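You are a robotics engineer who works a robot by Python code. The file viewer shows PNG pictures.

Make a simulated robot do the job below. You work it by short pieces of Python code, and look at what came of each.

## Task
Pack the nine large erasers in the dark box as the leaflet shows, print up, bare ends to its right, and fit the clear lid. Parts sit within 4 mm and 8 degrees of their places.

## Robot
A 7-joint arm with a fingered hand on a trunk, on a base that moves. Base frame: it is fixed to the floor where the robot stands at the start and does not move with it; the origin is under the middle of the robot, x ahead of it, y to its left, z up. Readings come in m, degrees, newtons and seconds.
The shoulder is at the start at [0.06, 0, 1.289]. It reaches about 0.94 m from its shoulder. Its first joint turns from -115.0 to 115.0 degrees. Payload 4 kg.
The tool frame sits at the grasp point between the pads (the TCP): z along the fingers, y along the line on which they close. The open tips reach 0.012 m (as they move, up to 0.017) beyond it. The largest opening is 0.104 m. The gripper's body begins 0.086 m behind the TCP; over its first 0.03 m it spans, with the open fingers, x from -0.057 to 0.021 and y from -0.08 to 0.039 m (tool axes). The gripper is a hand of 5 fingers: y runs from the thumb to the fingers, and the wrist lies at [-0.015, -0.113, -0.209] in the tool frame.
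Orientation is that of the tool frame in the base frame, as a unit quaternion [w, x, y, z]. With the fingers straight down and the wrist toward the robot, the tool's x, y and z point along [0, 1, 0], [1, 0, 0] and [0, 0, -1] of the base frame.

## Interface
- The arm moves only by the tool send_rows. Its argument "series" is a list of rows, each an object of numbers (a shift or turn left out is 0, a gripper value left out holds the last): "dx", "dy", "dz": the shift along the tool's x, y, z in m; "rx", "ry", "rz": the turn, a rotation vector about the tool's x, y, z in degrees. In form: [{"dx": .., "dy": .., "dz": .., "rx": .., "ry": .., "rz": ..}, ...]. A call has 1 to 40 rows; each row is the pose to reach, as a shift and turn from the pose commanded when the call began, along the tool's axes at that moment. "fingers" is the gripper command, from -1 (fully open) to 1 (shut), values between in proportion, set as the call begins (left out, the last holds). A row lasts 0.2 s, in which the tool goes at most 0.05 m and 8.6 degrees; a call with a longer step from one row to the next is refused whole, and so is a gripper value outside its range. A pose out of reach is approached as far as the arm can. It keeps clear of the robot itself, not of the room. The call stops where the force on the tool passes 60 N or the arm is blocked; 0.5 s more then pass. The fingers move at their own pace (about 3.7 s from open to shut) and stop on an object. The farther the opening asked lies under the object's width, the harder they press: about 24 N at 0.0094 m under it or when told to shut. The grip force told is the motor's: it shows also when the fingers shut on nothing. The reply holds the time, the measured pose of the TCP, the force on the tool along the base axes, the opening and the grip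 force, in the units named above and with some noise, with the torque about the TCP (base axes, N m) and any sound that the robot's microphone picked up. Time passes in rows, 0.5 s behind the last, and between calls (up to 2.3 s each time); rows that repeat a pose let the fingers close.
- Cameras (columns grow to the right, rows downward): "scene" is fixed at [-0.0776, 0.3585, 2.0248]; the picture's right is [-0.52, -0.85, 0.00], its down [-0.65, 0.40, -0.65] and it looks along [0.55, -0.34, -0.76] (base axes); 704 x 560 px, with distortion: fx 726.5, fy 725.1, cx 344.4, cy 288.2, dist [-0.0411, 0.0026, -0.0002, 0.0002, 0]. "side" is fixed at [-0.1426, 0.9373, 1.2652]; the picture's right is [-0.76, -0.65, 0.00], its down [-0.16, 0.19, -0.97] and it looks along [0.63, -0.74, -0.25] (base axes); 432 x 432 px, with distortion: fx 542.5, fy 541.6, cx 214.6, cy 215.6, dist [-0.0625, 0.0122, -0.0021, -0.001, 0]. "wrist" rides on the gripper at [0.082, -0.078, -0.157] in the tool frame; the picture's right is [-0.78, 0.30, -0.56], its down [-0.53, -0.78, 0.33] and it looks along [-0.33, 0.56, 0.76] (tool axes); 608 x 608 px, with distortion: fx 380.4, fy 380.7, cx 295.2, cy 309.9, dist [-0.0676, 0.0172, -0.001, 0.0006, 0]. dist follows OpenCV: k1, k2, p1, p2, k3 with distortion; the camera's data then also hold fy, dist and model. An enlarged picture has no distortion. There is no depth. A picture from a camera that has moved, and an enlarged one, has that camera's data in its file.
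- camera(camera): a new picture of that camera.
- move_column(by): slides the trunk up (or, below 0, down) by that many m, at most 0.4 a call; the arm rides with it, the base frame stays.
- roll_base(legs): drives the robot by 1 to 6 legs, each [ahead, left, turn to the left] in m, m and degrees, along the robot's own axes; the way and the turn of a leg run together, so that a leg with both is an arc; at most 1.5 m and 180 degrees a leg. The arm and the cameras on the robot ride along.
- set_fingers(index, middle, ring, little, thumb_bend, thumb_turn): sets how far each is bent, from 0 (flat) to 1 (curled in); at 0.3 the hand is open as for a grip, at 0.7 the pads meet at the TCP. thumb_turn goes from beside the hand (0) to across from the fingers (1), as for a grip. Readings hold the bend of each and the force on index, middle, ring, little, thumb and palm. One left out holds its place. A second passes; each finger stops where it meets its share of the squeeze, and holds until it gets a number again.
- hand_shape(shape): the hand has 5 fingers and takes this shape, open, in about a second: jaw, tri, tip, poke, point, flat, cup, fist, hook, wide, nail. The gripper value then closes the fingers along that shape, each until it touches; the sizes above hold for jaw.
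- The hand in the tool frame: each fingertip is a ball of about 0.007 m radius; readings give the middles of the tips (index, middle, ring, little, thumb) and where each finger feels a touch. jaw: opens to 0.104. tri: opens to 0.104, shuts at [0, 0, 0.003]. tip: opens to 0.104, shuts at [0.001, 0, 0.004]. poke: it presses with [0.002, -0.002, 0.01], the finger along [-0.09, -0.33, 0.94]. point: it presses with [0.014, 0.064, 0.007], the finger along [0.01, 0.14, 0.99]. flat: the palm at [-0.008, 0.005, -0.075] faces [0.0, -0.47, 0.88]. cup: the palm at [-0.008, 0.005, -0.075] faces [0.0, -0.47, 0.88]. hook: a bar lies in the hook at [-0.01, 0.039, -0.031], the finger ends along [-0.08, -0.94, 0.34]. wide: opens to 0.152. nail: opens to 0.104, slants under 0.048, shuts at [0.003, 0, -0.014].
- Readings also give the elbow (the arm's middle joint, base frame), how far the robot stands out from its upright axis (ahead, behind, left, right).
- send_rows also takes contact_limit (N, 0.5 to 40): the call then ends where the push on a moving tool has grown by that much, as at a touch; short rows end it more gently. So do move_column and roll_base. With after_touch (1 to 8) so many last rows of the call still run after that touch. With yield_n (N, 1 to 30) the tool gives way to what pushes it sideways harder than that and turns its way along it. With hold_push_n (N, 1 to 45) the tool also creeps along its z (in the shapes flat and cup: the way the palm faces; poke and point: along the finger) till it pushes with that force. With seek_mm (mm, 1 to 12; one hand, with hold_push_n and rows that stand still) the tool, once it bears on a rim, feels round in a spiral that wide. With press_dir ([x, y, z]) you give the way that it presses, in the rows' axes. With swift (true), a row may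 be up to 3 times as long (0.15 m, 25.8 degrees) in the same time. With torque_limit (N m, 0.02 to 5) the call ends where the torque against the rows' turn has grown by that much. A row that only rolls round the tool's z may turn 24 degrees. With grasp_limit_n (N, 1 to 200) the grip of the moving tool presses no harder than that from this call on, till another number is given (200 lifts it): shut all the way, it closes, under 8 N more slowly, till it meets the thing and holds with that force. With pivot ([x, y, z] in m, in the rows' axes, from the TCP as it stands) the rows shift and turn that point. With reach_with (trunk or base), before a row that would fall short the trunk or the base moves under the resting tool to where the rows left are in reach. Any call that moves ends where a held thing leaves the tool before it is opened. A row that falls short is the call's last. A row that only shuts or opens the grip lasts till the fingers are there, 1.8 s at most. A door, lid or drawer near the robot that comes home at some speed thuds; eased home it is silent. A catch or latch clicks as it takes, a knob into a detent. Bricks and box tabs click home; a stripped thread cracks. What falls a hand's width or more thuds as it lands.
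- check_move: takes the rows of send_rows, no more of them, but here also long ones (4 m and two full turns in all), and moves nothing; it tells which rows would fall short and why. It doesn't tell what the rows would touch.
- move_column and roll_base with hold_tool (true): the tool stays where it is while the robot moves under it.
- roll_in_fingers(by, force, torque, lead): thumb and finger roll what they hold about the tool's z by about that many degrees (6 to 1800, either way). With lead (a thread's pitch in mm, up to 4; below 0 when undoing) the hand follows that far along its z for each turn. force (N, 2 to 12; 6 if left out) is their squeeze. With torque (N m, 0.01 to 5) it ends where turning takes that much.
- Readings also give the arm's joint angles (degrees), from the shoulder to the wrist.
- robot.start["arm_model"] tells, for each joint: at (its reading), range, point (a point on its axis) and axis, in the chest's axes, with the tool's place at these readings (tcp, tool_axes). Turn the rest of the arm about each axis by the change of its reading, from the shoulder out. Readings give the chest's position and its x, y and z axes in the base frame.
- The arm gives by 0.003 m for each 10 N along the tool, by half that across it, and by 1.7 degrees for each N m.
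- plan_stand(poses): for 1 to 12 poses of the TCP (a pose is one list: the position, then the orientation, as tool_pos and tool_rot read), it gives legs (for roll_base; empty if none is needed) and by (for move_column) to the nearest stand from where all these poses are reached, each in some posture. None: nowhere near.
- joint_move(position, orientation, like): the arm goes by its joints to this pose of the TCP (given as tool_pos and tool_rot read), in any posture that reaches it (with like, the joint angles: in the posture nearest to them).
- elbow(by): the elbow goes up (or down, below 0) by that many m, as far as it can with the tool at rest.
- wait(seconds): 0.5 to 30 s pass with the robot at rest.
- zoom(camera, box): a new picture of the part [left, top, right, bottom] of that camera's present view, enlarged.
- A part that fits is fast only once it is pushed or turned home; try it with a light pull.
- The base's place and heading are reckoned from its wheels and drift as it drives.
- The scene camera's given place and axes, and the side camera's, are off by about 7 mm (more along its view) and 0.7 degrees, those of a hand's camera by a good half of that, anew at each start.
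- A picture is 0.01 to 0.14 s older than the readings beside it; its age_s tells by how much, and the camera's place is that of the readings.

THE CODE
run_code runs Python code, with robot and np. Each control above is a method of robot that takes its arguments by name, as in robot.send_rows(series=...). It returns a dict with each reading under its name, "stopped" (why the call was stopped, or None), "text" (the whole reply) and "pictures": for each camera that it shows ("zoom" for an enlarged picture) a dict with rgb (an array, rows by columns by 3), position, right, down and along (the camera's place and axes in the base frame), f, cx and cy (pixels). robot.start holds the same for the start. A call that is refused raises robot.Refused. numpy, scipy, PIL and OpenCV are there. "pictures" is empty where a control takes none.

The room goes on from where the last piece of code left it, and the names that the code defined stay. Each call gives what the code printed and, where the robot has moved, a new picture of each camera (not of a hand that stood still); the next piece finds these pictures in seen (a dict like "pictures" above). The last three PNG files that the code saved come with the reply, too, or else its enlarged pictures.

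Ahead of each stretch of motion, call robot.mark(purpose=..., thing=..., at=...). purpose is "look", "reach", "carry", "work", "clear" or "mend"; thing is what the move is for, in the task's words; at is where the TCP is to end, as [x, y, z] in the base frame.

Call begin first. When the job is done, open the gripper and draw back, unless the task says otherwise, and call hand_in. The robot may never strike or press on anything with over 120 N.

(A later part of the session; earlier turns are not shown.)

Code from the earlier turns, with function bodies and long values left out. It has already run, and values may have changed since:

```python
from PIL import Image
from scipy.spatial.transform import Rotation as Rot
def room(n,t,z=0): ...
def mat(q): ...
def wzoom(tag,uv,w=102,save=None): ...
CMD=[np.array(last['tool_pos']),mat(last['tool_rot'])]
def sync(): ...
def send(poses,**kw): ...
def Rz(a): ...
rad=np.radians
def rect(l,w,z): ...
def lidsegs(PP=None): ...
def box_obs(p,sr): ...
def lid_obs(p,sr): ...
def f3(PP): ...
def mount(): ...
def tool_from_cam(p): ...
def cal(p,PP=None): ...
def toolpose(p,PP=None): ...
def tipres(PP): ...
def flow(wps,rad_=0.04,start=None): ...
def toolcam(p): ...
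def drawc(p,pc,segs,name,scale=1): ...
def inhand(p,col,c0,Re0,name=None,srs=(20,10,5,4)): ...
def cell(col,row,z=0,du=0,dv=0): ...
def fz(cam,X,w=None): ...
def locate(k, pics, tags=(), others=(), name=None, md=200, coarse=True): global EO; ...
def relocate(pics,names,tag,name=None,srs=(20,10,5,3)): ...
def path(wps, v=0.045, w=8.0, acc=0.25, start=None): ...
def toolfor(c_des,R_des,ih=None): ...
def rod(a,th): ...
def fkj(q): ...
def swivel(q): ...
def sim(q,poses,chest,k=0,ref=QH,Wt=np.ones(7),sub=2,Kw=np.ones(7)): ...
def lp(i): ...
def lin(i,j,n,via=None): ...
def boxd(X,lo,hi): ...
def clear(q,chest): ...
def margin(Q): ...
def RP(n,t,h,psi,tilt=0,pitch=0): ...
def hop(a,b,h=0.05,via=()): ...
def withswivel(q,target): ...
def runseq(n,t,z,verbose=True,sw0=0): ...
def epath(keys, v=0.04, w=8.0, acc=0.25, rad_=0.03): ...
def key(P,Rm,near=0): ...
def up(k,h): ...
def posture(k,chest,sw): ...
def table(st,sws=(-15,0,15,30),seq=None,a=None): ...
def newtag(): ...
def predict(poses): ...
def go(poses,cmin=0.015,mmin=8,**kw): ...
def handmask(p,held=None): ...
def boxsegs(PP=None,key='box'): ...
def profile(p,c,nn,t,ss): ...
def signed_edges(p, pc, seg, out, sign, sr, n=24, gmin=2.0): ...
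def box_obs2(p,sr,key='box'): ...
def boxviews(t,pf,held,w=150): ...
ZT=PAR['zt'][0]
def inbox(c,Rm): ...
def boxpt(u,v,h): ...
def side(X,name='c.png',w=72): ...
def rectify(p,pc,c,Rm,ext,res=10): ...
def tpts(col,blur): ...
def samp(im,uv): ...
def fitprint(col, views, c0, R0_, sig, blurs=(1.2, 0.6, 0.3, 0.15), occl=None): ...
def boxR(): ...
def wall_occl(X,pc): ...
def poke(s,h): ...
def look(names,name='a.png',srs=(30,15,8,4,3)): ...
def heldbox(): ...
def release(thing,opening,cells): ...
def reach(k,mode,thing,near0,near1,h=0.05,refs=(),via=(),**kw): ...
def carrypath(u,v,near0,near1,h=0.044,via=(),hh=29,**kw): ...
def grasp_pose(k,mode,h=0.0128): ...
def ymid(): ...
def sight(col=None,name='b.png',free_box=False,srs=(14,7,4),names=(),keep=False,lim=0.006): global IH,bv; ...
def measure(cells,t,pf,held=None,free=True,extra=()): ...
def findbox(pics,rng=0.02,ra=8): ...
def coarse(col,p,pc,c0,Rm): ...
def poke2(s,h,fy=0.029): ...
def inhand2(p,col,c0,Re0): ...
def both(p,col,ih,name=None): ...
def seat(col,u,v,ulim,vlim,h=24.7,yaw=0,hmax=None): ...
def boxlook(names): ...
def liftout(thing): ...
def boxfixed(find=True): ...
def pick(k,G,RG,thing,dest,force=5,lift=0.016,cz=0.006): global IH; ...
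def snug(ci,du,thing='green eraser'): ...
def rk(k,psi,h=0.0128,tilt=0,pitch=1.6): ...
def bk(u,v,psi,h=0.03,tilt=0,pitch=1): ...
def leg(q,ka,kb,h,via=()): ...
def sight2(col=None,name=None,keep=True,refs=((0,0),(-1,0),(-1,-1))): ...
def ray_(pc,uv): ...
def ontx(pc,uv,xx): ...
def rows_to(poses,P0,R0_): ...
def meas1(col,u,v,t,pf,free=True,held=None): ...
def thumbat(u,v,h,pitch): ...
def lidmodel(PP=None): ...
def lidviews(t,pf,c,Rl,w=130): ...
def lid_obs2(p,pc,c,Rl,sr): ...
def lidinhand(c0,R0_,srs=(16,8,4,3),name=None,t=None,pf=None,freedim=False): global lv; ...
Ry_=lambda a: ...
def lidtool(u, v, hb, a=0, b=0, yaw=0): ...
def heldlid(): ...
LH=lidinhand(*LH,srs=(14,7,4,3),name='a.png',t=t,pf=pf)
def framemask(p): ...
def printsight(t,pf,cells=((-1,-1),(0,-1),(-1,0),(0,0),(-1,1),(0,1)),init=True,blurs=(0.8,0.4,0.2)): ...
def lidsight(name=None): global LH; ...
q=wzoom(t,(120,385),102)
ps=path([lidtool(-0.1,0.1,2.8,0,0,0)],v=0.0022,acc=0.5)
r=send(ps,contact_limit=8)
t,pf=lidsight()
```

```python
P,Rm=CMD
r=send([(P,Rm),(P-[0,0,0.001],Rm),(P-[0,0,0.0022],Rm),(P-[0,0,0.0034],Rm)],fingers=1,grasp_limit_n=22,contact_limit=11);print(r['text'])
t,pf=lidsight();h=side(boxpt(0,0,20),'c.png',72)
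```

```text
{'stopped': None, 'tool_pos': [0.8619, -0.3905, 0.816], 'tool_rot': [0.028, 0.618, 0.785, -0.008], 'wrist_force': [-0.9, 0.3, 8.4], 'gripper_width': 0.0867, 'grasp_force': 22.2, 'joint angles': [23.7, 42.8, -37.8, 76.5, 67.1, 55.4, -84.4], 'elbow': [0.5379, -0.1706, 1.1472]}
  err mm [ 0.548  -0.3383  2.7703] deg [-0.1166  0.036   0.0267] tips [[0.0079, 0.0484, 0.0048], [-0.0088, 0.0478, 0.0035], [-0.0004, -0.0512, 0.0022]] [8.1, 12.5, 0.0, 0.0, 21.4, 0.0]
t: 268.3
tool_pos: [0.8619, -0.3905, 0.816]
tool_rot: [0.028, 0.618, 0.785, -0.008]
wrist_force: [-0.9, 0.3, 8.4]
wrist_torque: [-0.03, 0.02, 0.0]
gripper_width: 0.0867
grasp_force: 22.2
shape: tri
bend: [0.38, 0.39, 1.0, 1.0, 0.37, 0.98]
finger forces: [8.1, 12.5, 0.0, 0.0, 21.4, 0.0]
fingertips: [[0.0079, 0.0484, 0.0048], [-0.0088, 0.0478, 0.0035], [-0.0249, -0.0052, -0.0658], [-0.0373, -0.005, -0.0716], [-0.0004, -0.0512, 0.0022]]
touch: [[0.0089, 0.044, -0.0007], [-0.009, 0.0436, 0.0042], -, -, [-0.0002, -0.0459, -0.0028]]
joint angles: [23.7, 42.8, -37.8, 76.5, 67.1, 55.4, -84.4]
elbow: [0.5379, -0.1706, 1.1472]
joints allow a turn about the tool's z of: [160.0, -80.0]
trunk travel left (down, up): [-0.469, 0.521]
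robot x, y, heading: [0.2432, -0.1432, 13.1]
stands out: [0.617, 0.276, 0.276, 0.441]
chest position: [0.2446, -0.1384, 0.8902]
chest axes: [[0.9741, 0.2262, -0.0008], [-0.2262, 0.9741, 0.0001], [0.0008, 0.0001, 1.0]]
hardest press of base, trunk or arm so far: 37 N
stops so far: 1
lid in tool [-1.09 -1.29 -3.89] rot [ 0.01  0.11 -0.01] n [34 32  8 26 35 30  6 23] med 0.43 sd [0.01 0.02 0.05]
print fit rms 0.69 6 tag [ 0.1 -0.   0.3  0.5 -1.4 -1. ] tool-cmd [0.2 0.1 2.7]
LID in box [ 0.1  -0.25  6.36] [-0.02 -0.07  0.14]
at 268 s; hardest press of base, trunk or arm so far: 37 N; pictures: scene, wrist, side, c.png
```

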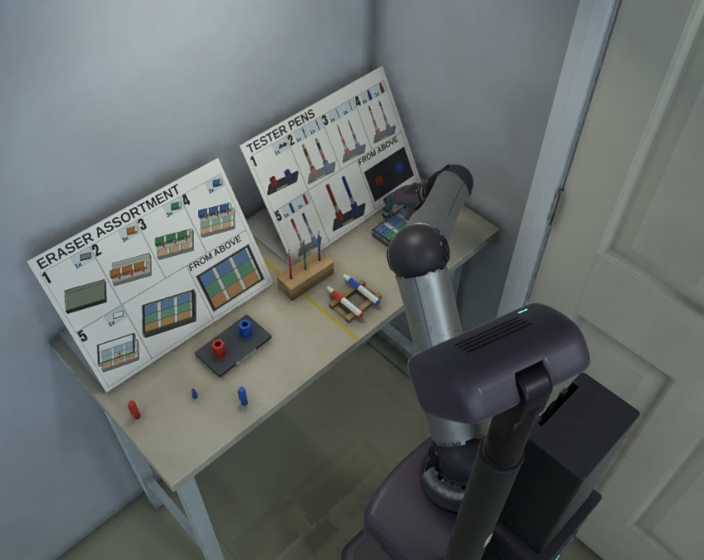

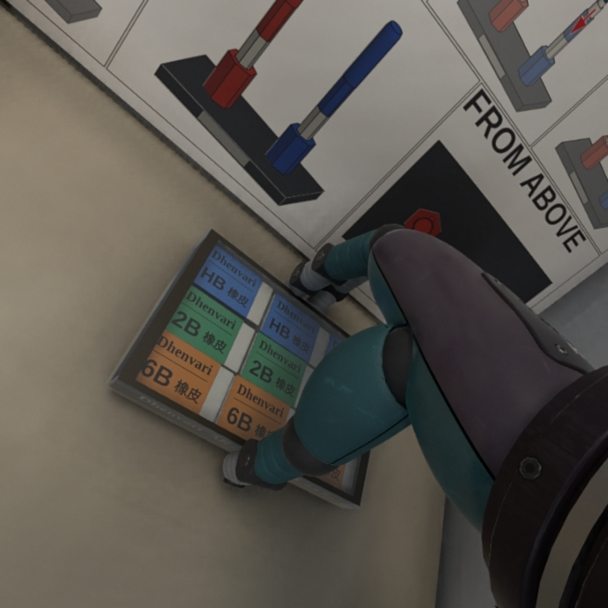

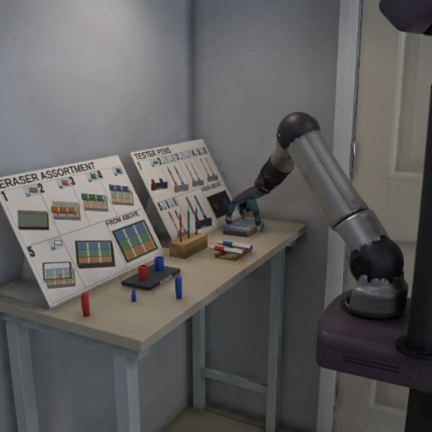

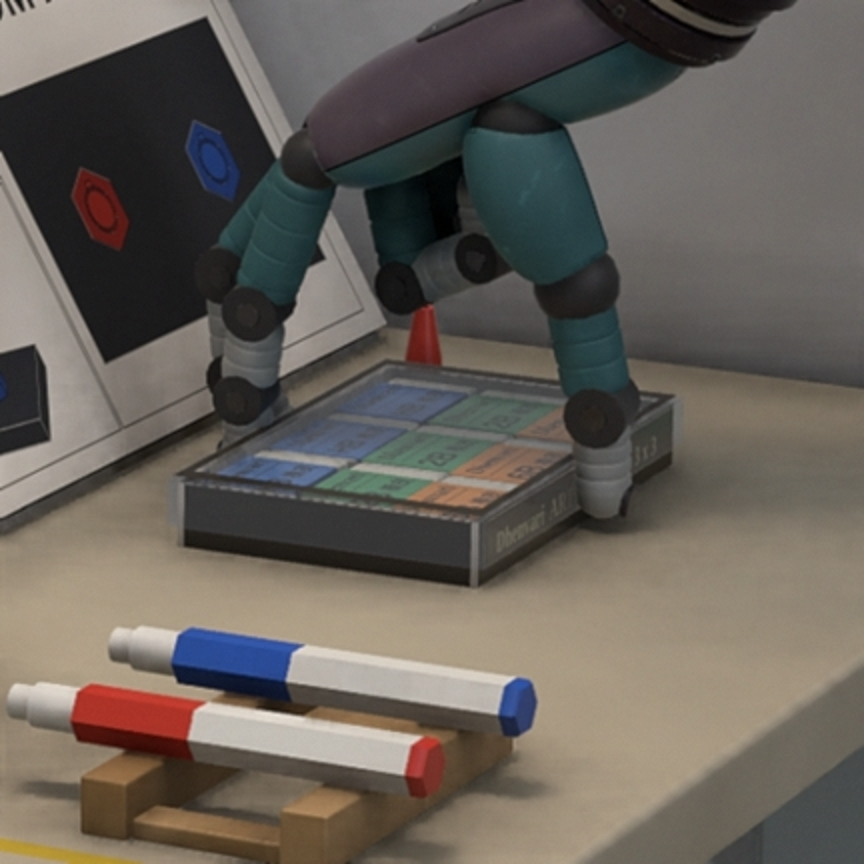

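```python
P,Rm=CMD
r=send([(P-[0,0,0.0012],Rm),(P-[0,0,0.0024],Rm),(P-[0,0,0.0034],Rm)],contact_limit=11);print([l for l in r['text'].split('\n') if not any(l.startswith(k) for k in('tool_','finger','joint','elbow','chest','trunk','stands','robot','bend'))])
t,pf=lidsight()
```

```text
{'stopped': None, 'tool_pos': [0.8614, -0.3908, 0.8145], 'tool_rot': [0.03, 0.619, 0.785, -0.007], 'wrist_force': [-0.3, -0.8, 13.3], 'gripper_width': 0.0861, 'grasp_force': 22.1, 'joint angles': [23.7, 42.8, -37.6, 76.7, 67.3, 55.1, -84.7], 'elbow': [0.5379, -0.1706, 1.1472]}
  err mm [-0.1373 -0.6927  1.9865] deg [-0.0511 -0.1958 -0.0411] tips [[0.0079, 0.0484, 0.0048], [-0.0096, 0.0476, 0.0028], [-0.0004, -0.0512, 0.0022]] [8.0, 13.3, 0.1, 0.0, 21.1, 0.1]
['t: 269.2', 'wrist_force: [-0.3, -0.8, 13.3]', 'wrist_torque: [-0.06, 0.01, -0.07]', 'gripper_width: 0.0861', 'grasp_force: 22.1', 'shape: tri', 'touch: [[0.008, 0.0434, -0.0013], [-0.0085, 0.0441, 0.0028], -, -, [0.0008, -0.0454, -0.0022]]', 'hardest press of base, trunk or arm so far: 37 N', 'stops so far: 1']
lid in tool [-1.36 -1.27 -4.47] rot [ 0.13  0.13 -0.07] n [33 33  8 26 36 30  6 23] med 0.44 sd [0.01 0.02 0.05]
print fit rms 0.69 6 tag [ 0.8  0.5  0.2  0.3 -0.7 -0. ] tool-cmd [-0.   0.3  2.7]
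LID in box [ 0.08 -0.19  6.24] [-0.   -0.06  0.16]
at 269 s; hardest press of base, trunk or arm so far: 37 N; pictures: scene, wrist, side, 1097_zoom.png, 1098_zoom.png, 1099_zoom.png
```

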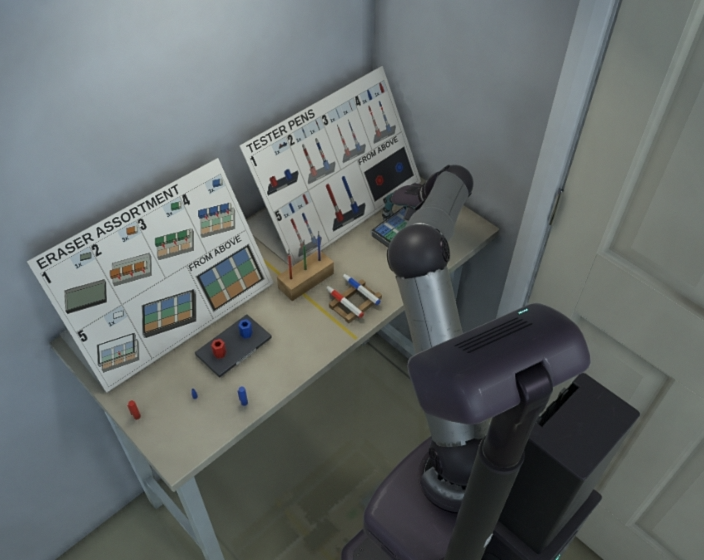

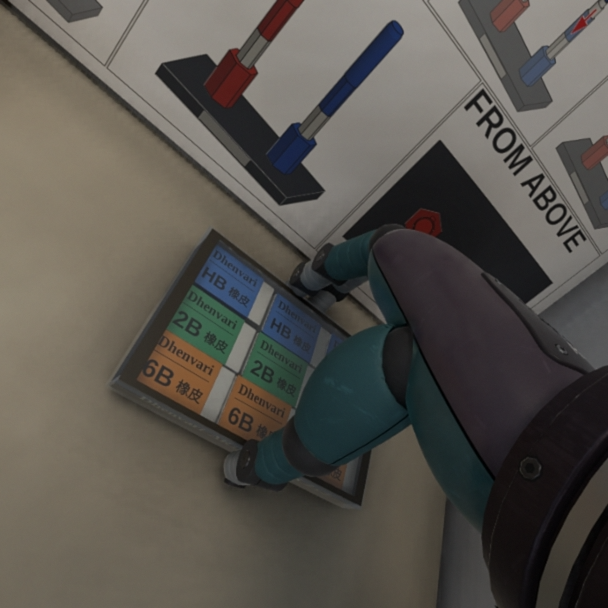

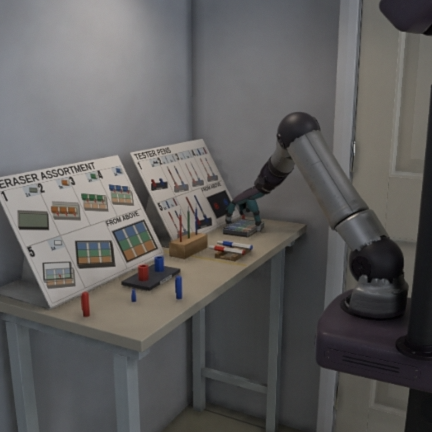

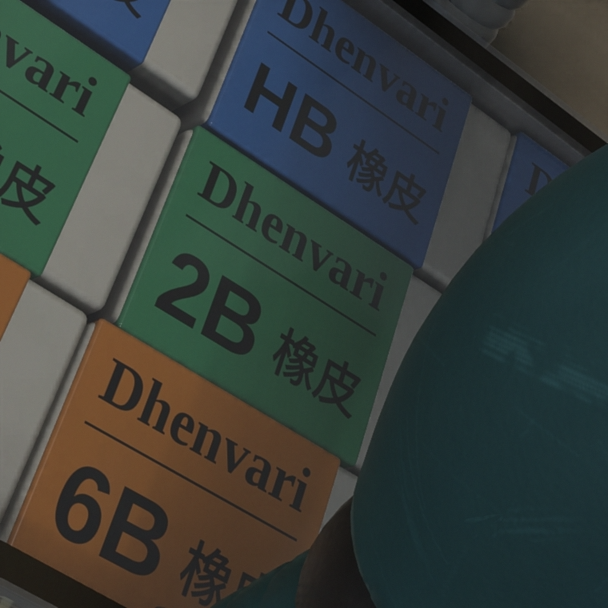

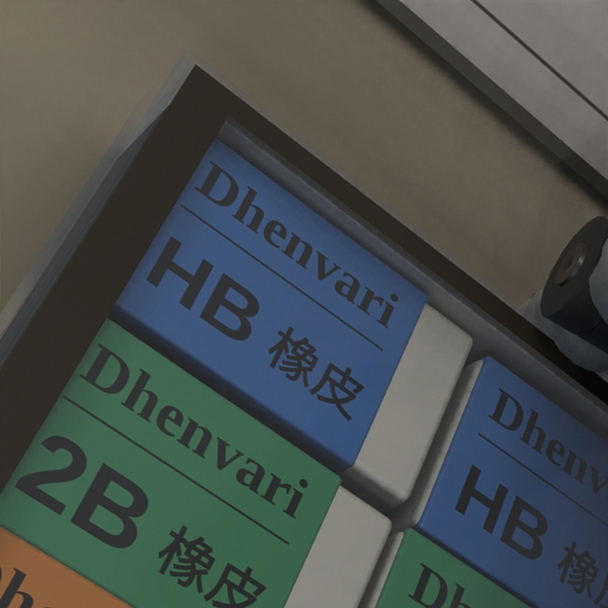

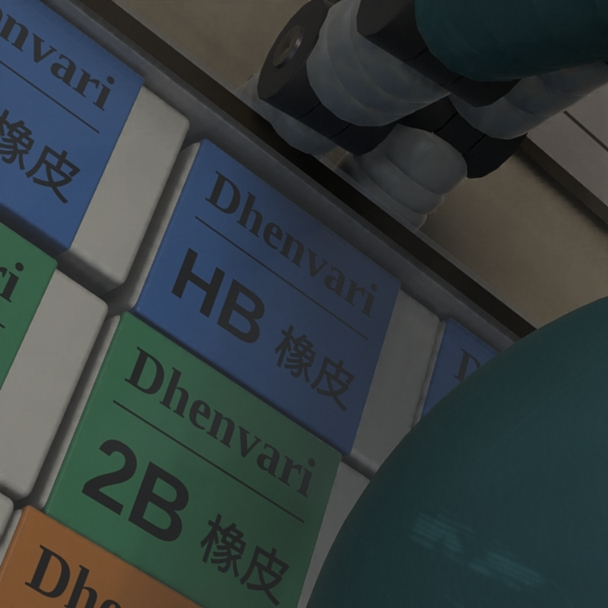

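```python
P,Rm=CMD
robot.mark(purpose='work',thing='clear lid',at=list(map(float,P+[0,0,0.003])))
r=send(path([(P+[0,0,0.0105],Rm)],v=0.003,acc=0.5))
t,pf=lidsight();h=side(boxpt(0,0,20),'c.png',72)
```

```text
{'stopped': None, 'tool_pos': [0.8597, -0.3894, 0.8172], 'tool_rot': [0.026, 0.618, 0.786, -0.009], 'wrist_force': [0.4, -0.3, 0.8], 'gripper_width': 0.0863, 'grasp_force': 22.2, 'joint angles': [23.7, 42.5, -37.7, 76.5, 66.5, 55.6, -84.0], 'elbow': [0.5345, -0.171, 1.1442]}
  err mm [-1.8347  0.4524 -8.4922] deg [0.1302 0.4877 0.1555] tips [[0.0079, 0.0484, 0.0048], [-0.0095, 0.0473, 0.0037], [0.0008, -0.0512, 0.0024]] [8.8, 11.8, 0.1, 0.1, 20.6, 0.0]
lid in tool [-0.84 -2.1  -5.67] rot [ 1.2  -0.66  0.88] n [32 32  0 25 39 30  0 24] med 0.53 sd [0.02 0.13 0.34]
print fit rms 0.69 6 tag [ 1.  -0.4 -0.1  0.1 -1.1  0.1] tool-cmd [-0.4  0.4 -8.9]
LID in box [-0.9  -1.71  9.03] [-1.52 -0.45 -0.66]
at 270 s; hardest press of base, trunk or arm so far: 37 N; pictures: scene, wrist, side, c.png
```

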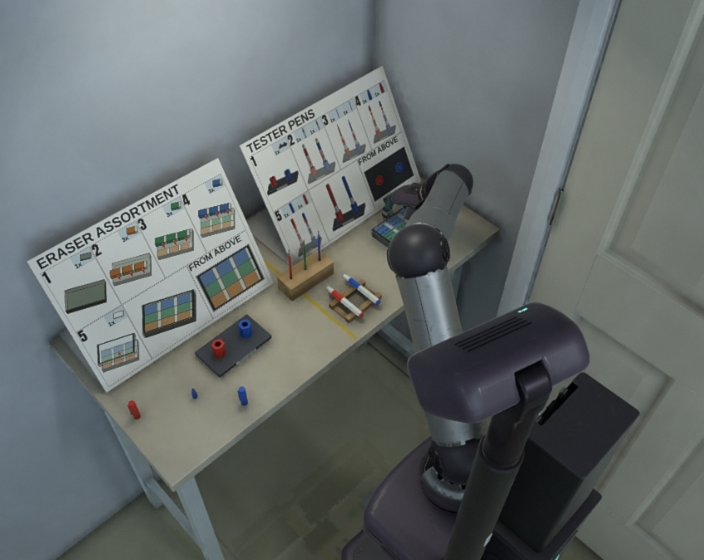

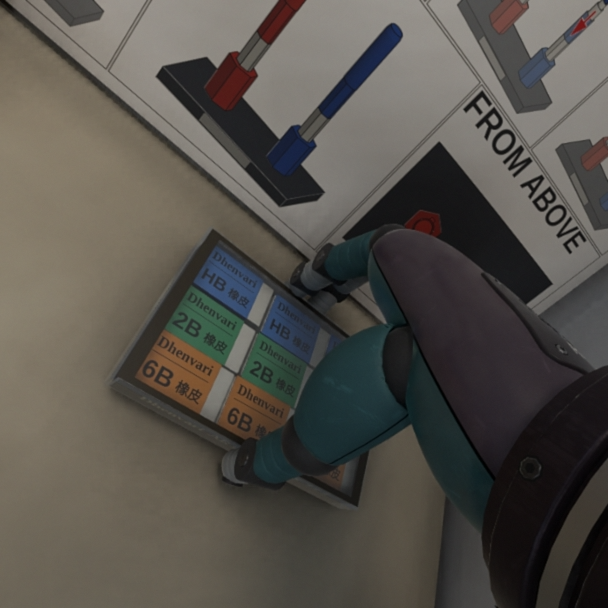

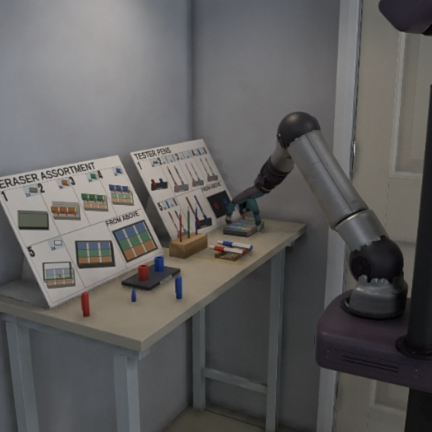

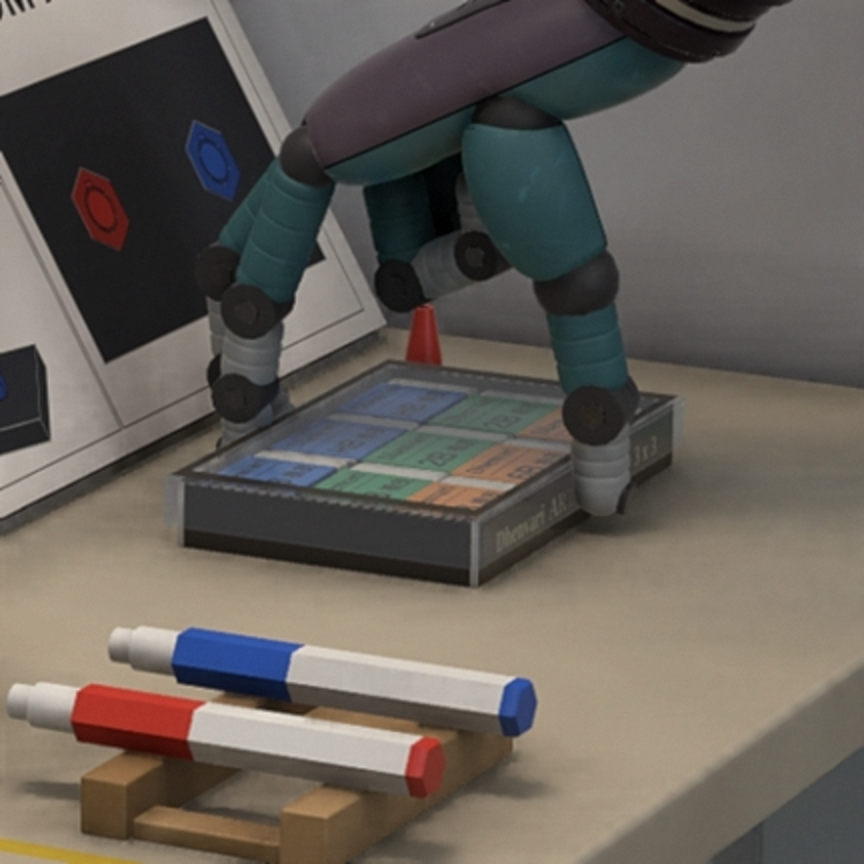

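```python
LH=lidinhand(np.array([-1.3,-1.27,-3.6])/1000,Rot.from_rotvec(rad(np.array([-1.2,0.66,-0.3]))).as_matrix()@LH[1],srs=(14,10,5,3));print(heldlid())
P,Rm=CMD
r=send(path([(P+[0,0,0.003],Rm)],v=0.003,acc=0.5))
t,pf=lidsight();h=side(boxpt(0,0,20),'c.png',72)
```

```text
lid in tool [-0.99 -1.1  -3.11] rot [-0.3  -0.25  0.23] n [33 34  8 25 39 31  7 25] med 0.35 sd [0.01 0.02 0.05]
(array([-0.7112, -0.3129,  6.5046]), array([-0.0291, -0.033 , -0.5059]))
{'stopped': None, 'tool_pos': [0.8602, -0.3889, 0.8207], 'tool_rot': [0.025, 0.617, 0.787, -0.008], 'wrist_force': [-0.9, -0.8, -0.6], 'gripper_width': 0.0866, 'grasp_force': 21.9, 'joint angles': [23.7, 42.2, -37.8, 76.3, 66.2, 56.0, -83.6], 'elbow': [0.532, -0.1672, 1.1489]}
  err mm [-0.8891  0.5351  0.8725] deg [0.1379 0.0921 0.1803] tips [[0.0074, 0.0485, 0.0046], [-0.0095, 0.0473, 0.0037], [0.0008, -0.0512, 0.0024]] [8.6, 12.1, 0.0, 0.0, 21.0, 0.0]
lid in tool [-1.22 -1.28 -3.47] rot [0.36 2.65 0.18] n [35 33  0 26 36 30  0 24] med 0.2 sd [0.02 0.11 0.27]
print fit rms 0.68 6 tag [ 0.7 -1.2  0.6 -2.  -2.   1.2] tool-cmd [ 0.1 -0.3  1. ]
LID in box [-0.78 -0.5  10.85] [-0.33  2.57 -0.47]
at 271 s; hardest press of base, trunk or arm so far: 37 N; pictures: scene, wrist, side, c.png
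```

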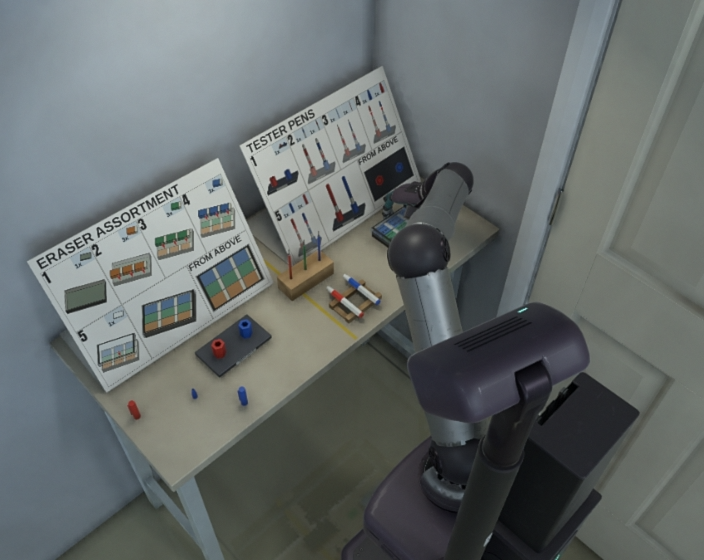

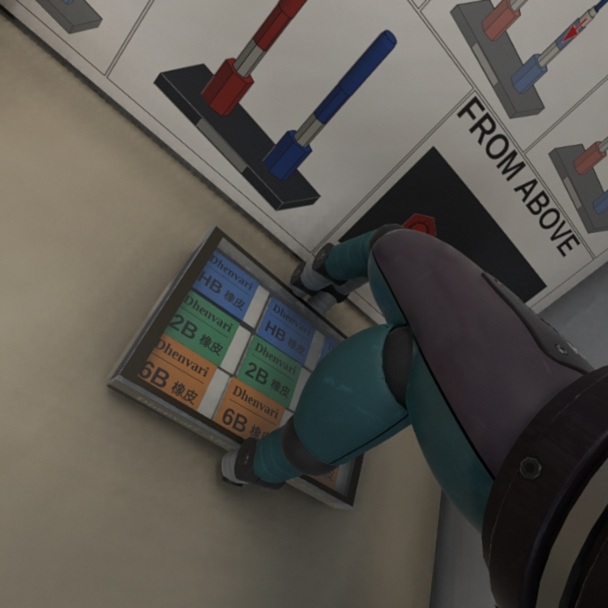

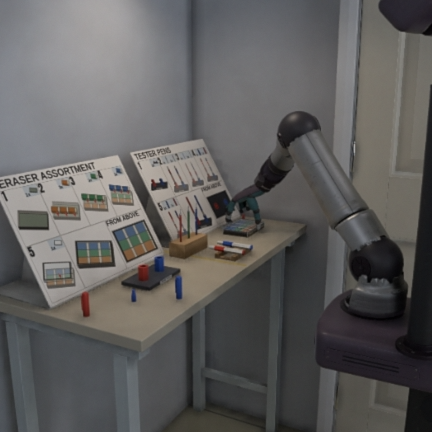

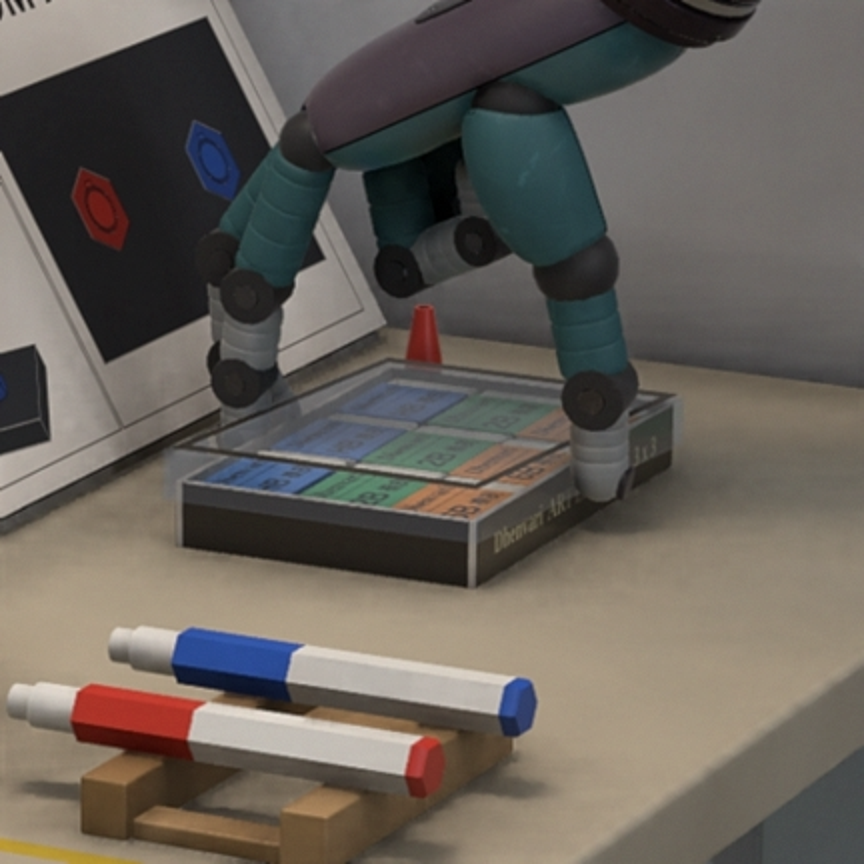

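```python
x,_=inbox(*CMD);Rm=Rz(0.4)@CMD[1]
ps=path([(boxpt(x[0]+0.5,x[1]+0.3,x[2]-2),Rm),(boxpt(x[0]+0.5,x[1]+0.3,x[2]-16),Rm)],v=0.0025,acc=0.5)
robot.mark(purpose='work',thing='clear lid',at=list(map(float,boxpt(x[0]+0.5,x[1]+0.3,x[2]-5))))
r=send(ps,contact_limit=20);print([l for l in r['text'].split('\n') if not any(l.startswith(k) for k in('tool_','finger','joint','elbow','chest','trunk','stands','robot','bend'))])
Rl=boxR();LH=(np.array([-1.2,-1.2,-4.5])/1000,mat(r['tool_rot']).T@Rl);LH=lidinhand(*LH,srs=(18,12,6,3))
t,pf=lidsight();h=side(boxpt(0,0,20),'c.png',72)
```

```text
{'stopped': None, 'tool_pos': [0.8621, -0.3897, 0.8132], 'tool_rot': [0.031, 0.616, 0.787, -0.007], 'wrist_force': [-2.3, 1.4, 19.0], 'gripper_width': 0.0867, 'grasp_force': 22.4, 'joint angles': [24.3, 42.8, -36.9, 76.5, 67.2, 55.1, -85.0], 'elbow': [0.5353, -0.1708, 1.1435]}
  err mm [0.465  0.457  8.3973] deg [-0.1669 -0.4353 -0.303 ] tips [[0.0083, 0.0479, 0.005], [-0.0095, 0.048, 0.0044], [0.0005, -0.0511, 0.0029]] [8.7, 12.3, 0.1, 0.0, 23.1, 0.0]
['t: 273.1', 'wrist_force: [-2.3, 1.4, 19.0]', 'wrist_torque: [-0.06, 0.05, -0.03]', 'gripper_width: 0.0867', 'grasp_force: 22.4', 'shape: tri', 'touch: [[0.0086, 0.044, -0.0023], [-0.0091, 0.043, 0.0044], -, -, [0.0002, -0.0458, -0.0023]]', 'hardest press of base, trunk or arm so far: 37 N', 'stops so far: 1']
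lid in tool [-1.35 -1.13 -4.73] rot [ 0.08 -0.14 -0.06] n [35 32  9 25 38 30  7 24] med 0.24 sd [0.01 0.02 0.04]
lid in tool [-1.35 -1.13 -4.74] rot [ 0.01  0.02 -0.01] n [35 32  9 25 38 30  7 24] med 0.23 sd [0.01 0.02 0.04]
print fit rms 0.71 6 tag [ 0.1 -0.5  1.  -0.4 -2.1 -1.4] tool-cmd [ 0.1 -0.1 10. ]
LID in box [0.52 0.03 6.13] [ 0.03 -0.15  0.  ]
at 273 s; hardest press of base, trunk or arm so far: 37 N; pictures: scene, wrist, side, c.png
```

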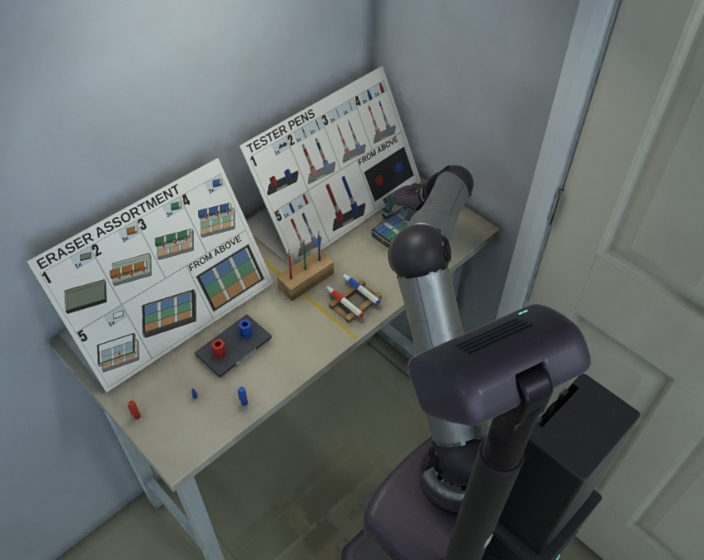

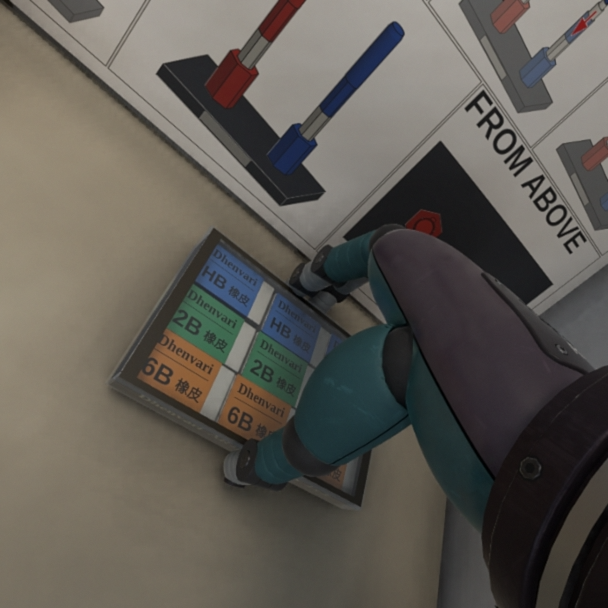

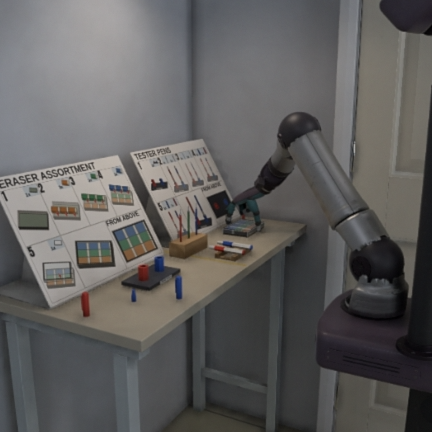

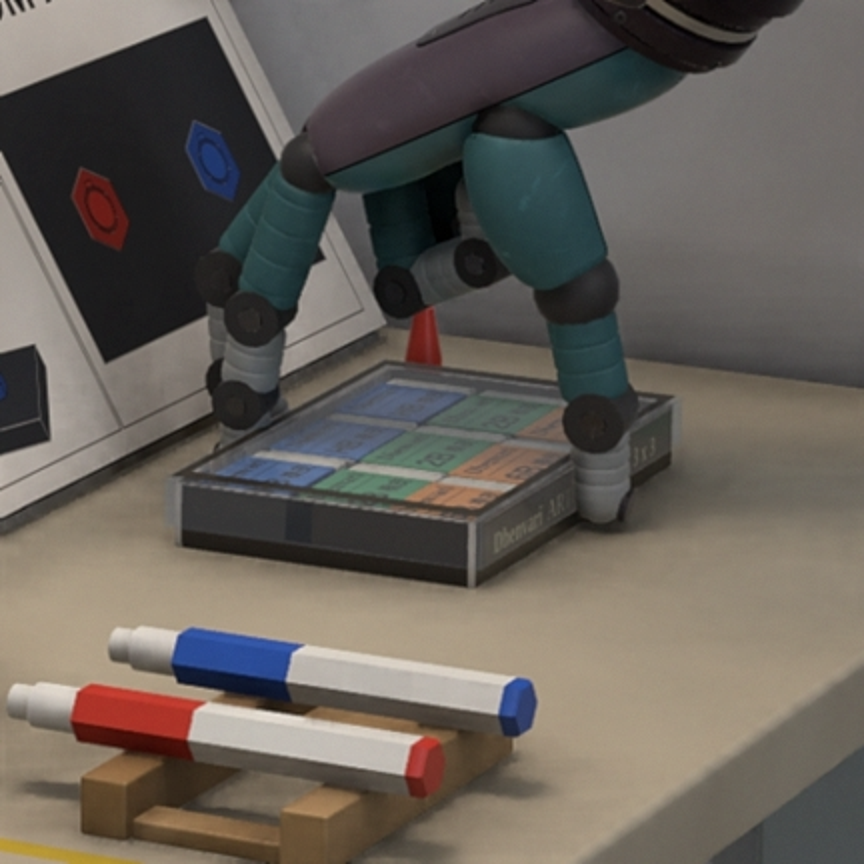

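```python
P,Rm=CMD
robot.mark(purpose='clear',thing='clear lid',at=list(map(float,room(0.655,-0.45,ZT+0.16))))
r=send(path([(P+[0,0,0.0102],Rm)],v=0.004,acc=0.5))
r=send([tuple(CMD)],fingers=-1)
sync();LH=(np.array([-1.2,-1.2,-4.0])/1000,CMD[1].T@boxR());LH=lidinhand(*LH,srs=(18,12,6,3))
t,pf=lidsight();h=side(boxpt(0,0,20),'c.png',72)
k0=key(*CMD);ps=epath([k0,up(k0,0.06),(0.665,-0.44,0.16,-8,0,3)],v=0.025,w=6,acc=0.2,rad_=0.02);predict(ps)
```

```text
{'stopped': None, 'tool_pos': [0.8632, -0.3902, 0.8151], 'tool_rot': [0.026, 0.615, 0.788, -0.007], 'wrist_force': [-2.2, -0.1, 3.1], 'gripper_width': 0.0859, 'grasp_force': 21.8, 'joint angles': [24.3, 42.8, -37.0, 75.9, 66.3, 55.7, -84.1], 'elbow': [0.5353, -0.1708, 1.1435]}
  err mm [ 1.4702  0.0661 -9.9229] deg [0.3548 0.5791 0.2141] tips [[0.0083, 0.0479, 0.005], [-0.0087, 0.0487, 0.0028], [0.0008, -0.0514, 0.0033]] [8.7, 12.0, 0.0, 0.0, 22.6, 0.0]
{'stopped': None, 'tool_pos': [0.8634, -0.3899, 0.8154], 'tool_rot': [0.025, 0.615, 0.788, -0.008], 'wrist_force': [-0.6, -0.1, -0.2], 'gripper_width': 0.0968, 'grasp_force': 0.1, 'joint angles': [24.3, 42.7, -36.9, 76.0, 66.3, 55.7, -84.1], 'elbow': [0.5353, -0.1708, 1.1435]}
  err mm [ 1.6702  0.3661 -9.6229] deg [0.3353 0.7399 0.2097] tips [[0.009, 0.0589, 0.0028], [-0.0093, 0.0591, 0.004], [0.0013, -0.0606, 0.0019]] [0.1, 0.0, 0.0, 0.0, 0.0, 0.0]
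lid in tool [-1.11 -1.19 -3.77] rot [ 0.1  -0.02  0.12] n [30 31  9 26 30 29  7 32] med 0.16 sd [0.01 0.02 0.05]
lid in tool [-1.11 -1.21 -3.84] rot [0.02 0.01 0.  ] n [30 31  9 26 30 29  7 32] med 0.17 sd [0.01 0.02 0.05]
print fit rms 0.66 6 tag [-0.5 -0.8  1.  -1.2 -2.2  1.4] tool-cmd [-1.2 -0.3  0.7]
LID in box [0.39 0.52 6.52] [ 0.07 -0.12 -0.07]
model: rows 14 clear (0.087, 'frame-wrist') margin (24, 2) swivel 25 -> 6 min 6 [ -4.   6. -50.  98.  37.  50. -54.]
at 283 s; hardest press of base, trunk or arm so far: 37 N; pictures: scene, wrist, side, c.png
```

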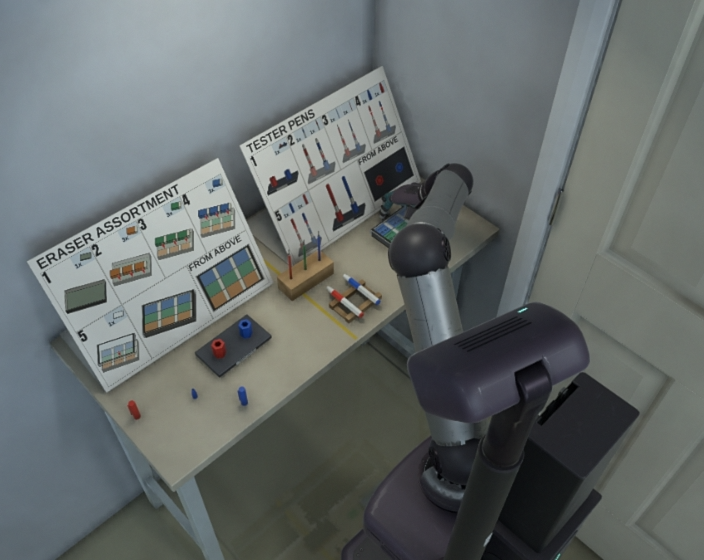

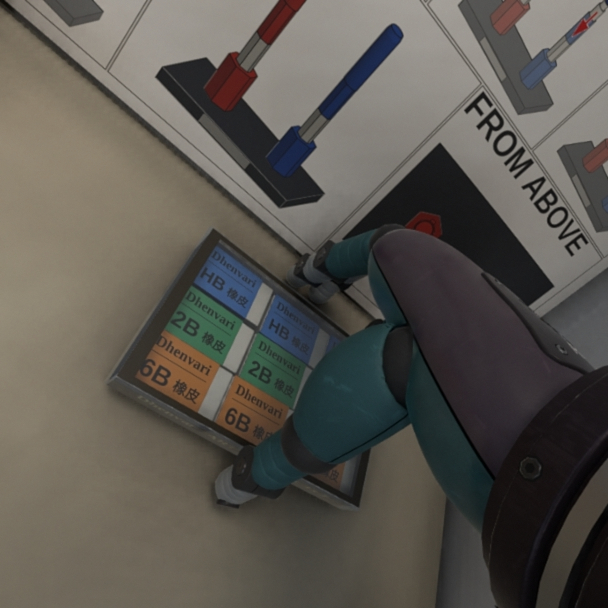

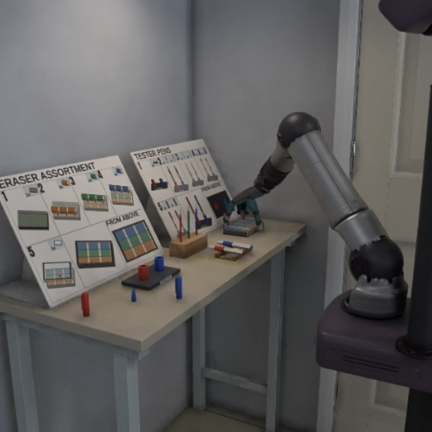

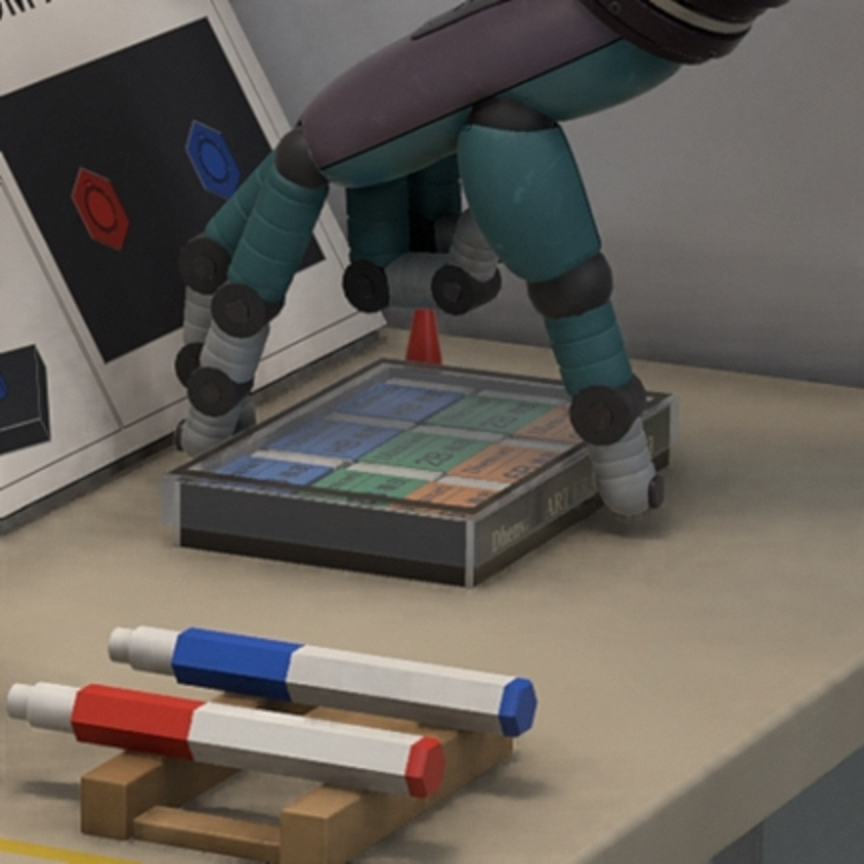

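```python
k0=key(*CMD);ps=epath([k0,up(k0,0.06),(0.655,-0.53,0.16,0,0,3)],v=0.025,w=6,acc=0.2,rad_=0.02)
robot.mark(purpose='clear',thing='clear lid',at=list(map(float,ps[-1][0])))
r=go(ps)
s1=fz('scene',boxpt(0,0,10),118);Image.fromarray(np.clip(s1['rgb']*1.3,0,255).astype(np.uint8)).resize((1408,1126),Image.BICUBIC).save('a.png');s2=side(boxpt(0,0,20),'c.png',72)
q=robot.zoom(camera='scene',box=[20,140,300,400])['pictures']['zoom'];Image.fromarray(q['rgb']).resize((1212,1126),Image.BICUBIC).save('b.png')
```

```text
model: rows 12 clear (0.033, 'frame-wrist') margin (39, 2) swivel 25 -> 17 min 17 [ 20.  21. -45.  84.  54.  68. -76.]
check: every row is in reach
{'stopped': None, 'tool_pos': [0.7544, -0.3708, 0.9591], 'tool_rot': [0.016, 0.624, 0.781, 0.022], 'wrist_force': [0.0, 0.1, -0.8], 'gripper_width': 0.0968, 'grasp_force': 0.0, 'joint angles': [19.8, 20.1, -44.8, 85.0, 53.7, 66.9, -76.3], 'elbow': [0.4218, -0.1393, 1.2183]}
  err mm [-2.3911 -0.4054 -0.9614] deg [ 0.163  -0.0801 -0.1443] tips [[0.009, 0.0589, 0.0028], [-0.0093, 0.0591, 0.004], [0.0013, -0.0606, 0.0019]] [0.0, 0.0, 0.0, 0.0, 0.0, 0.1]
at 289 s; hardest press of base, trunk or arm so far: 37 N; pictures: scene, wrist, side, a.png, c.png, b.png
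```

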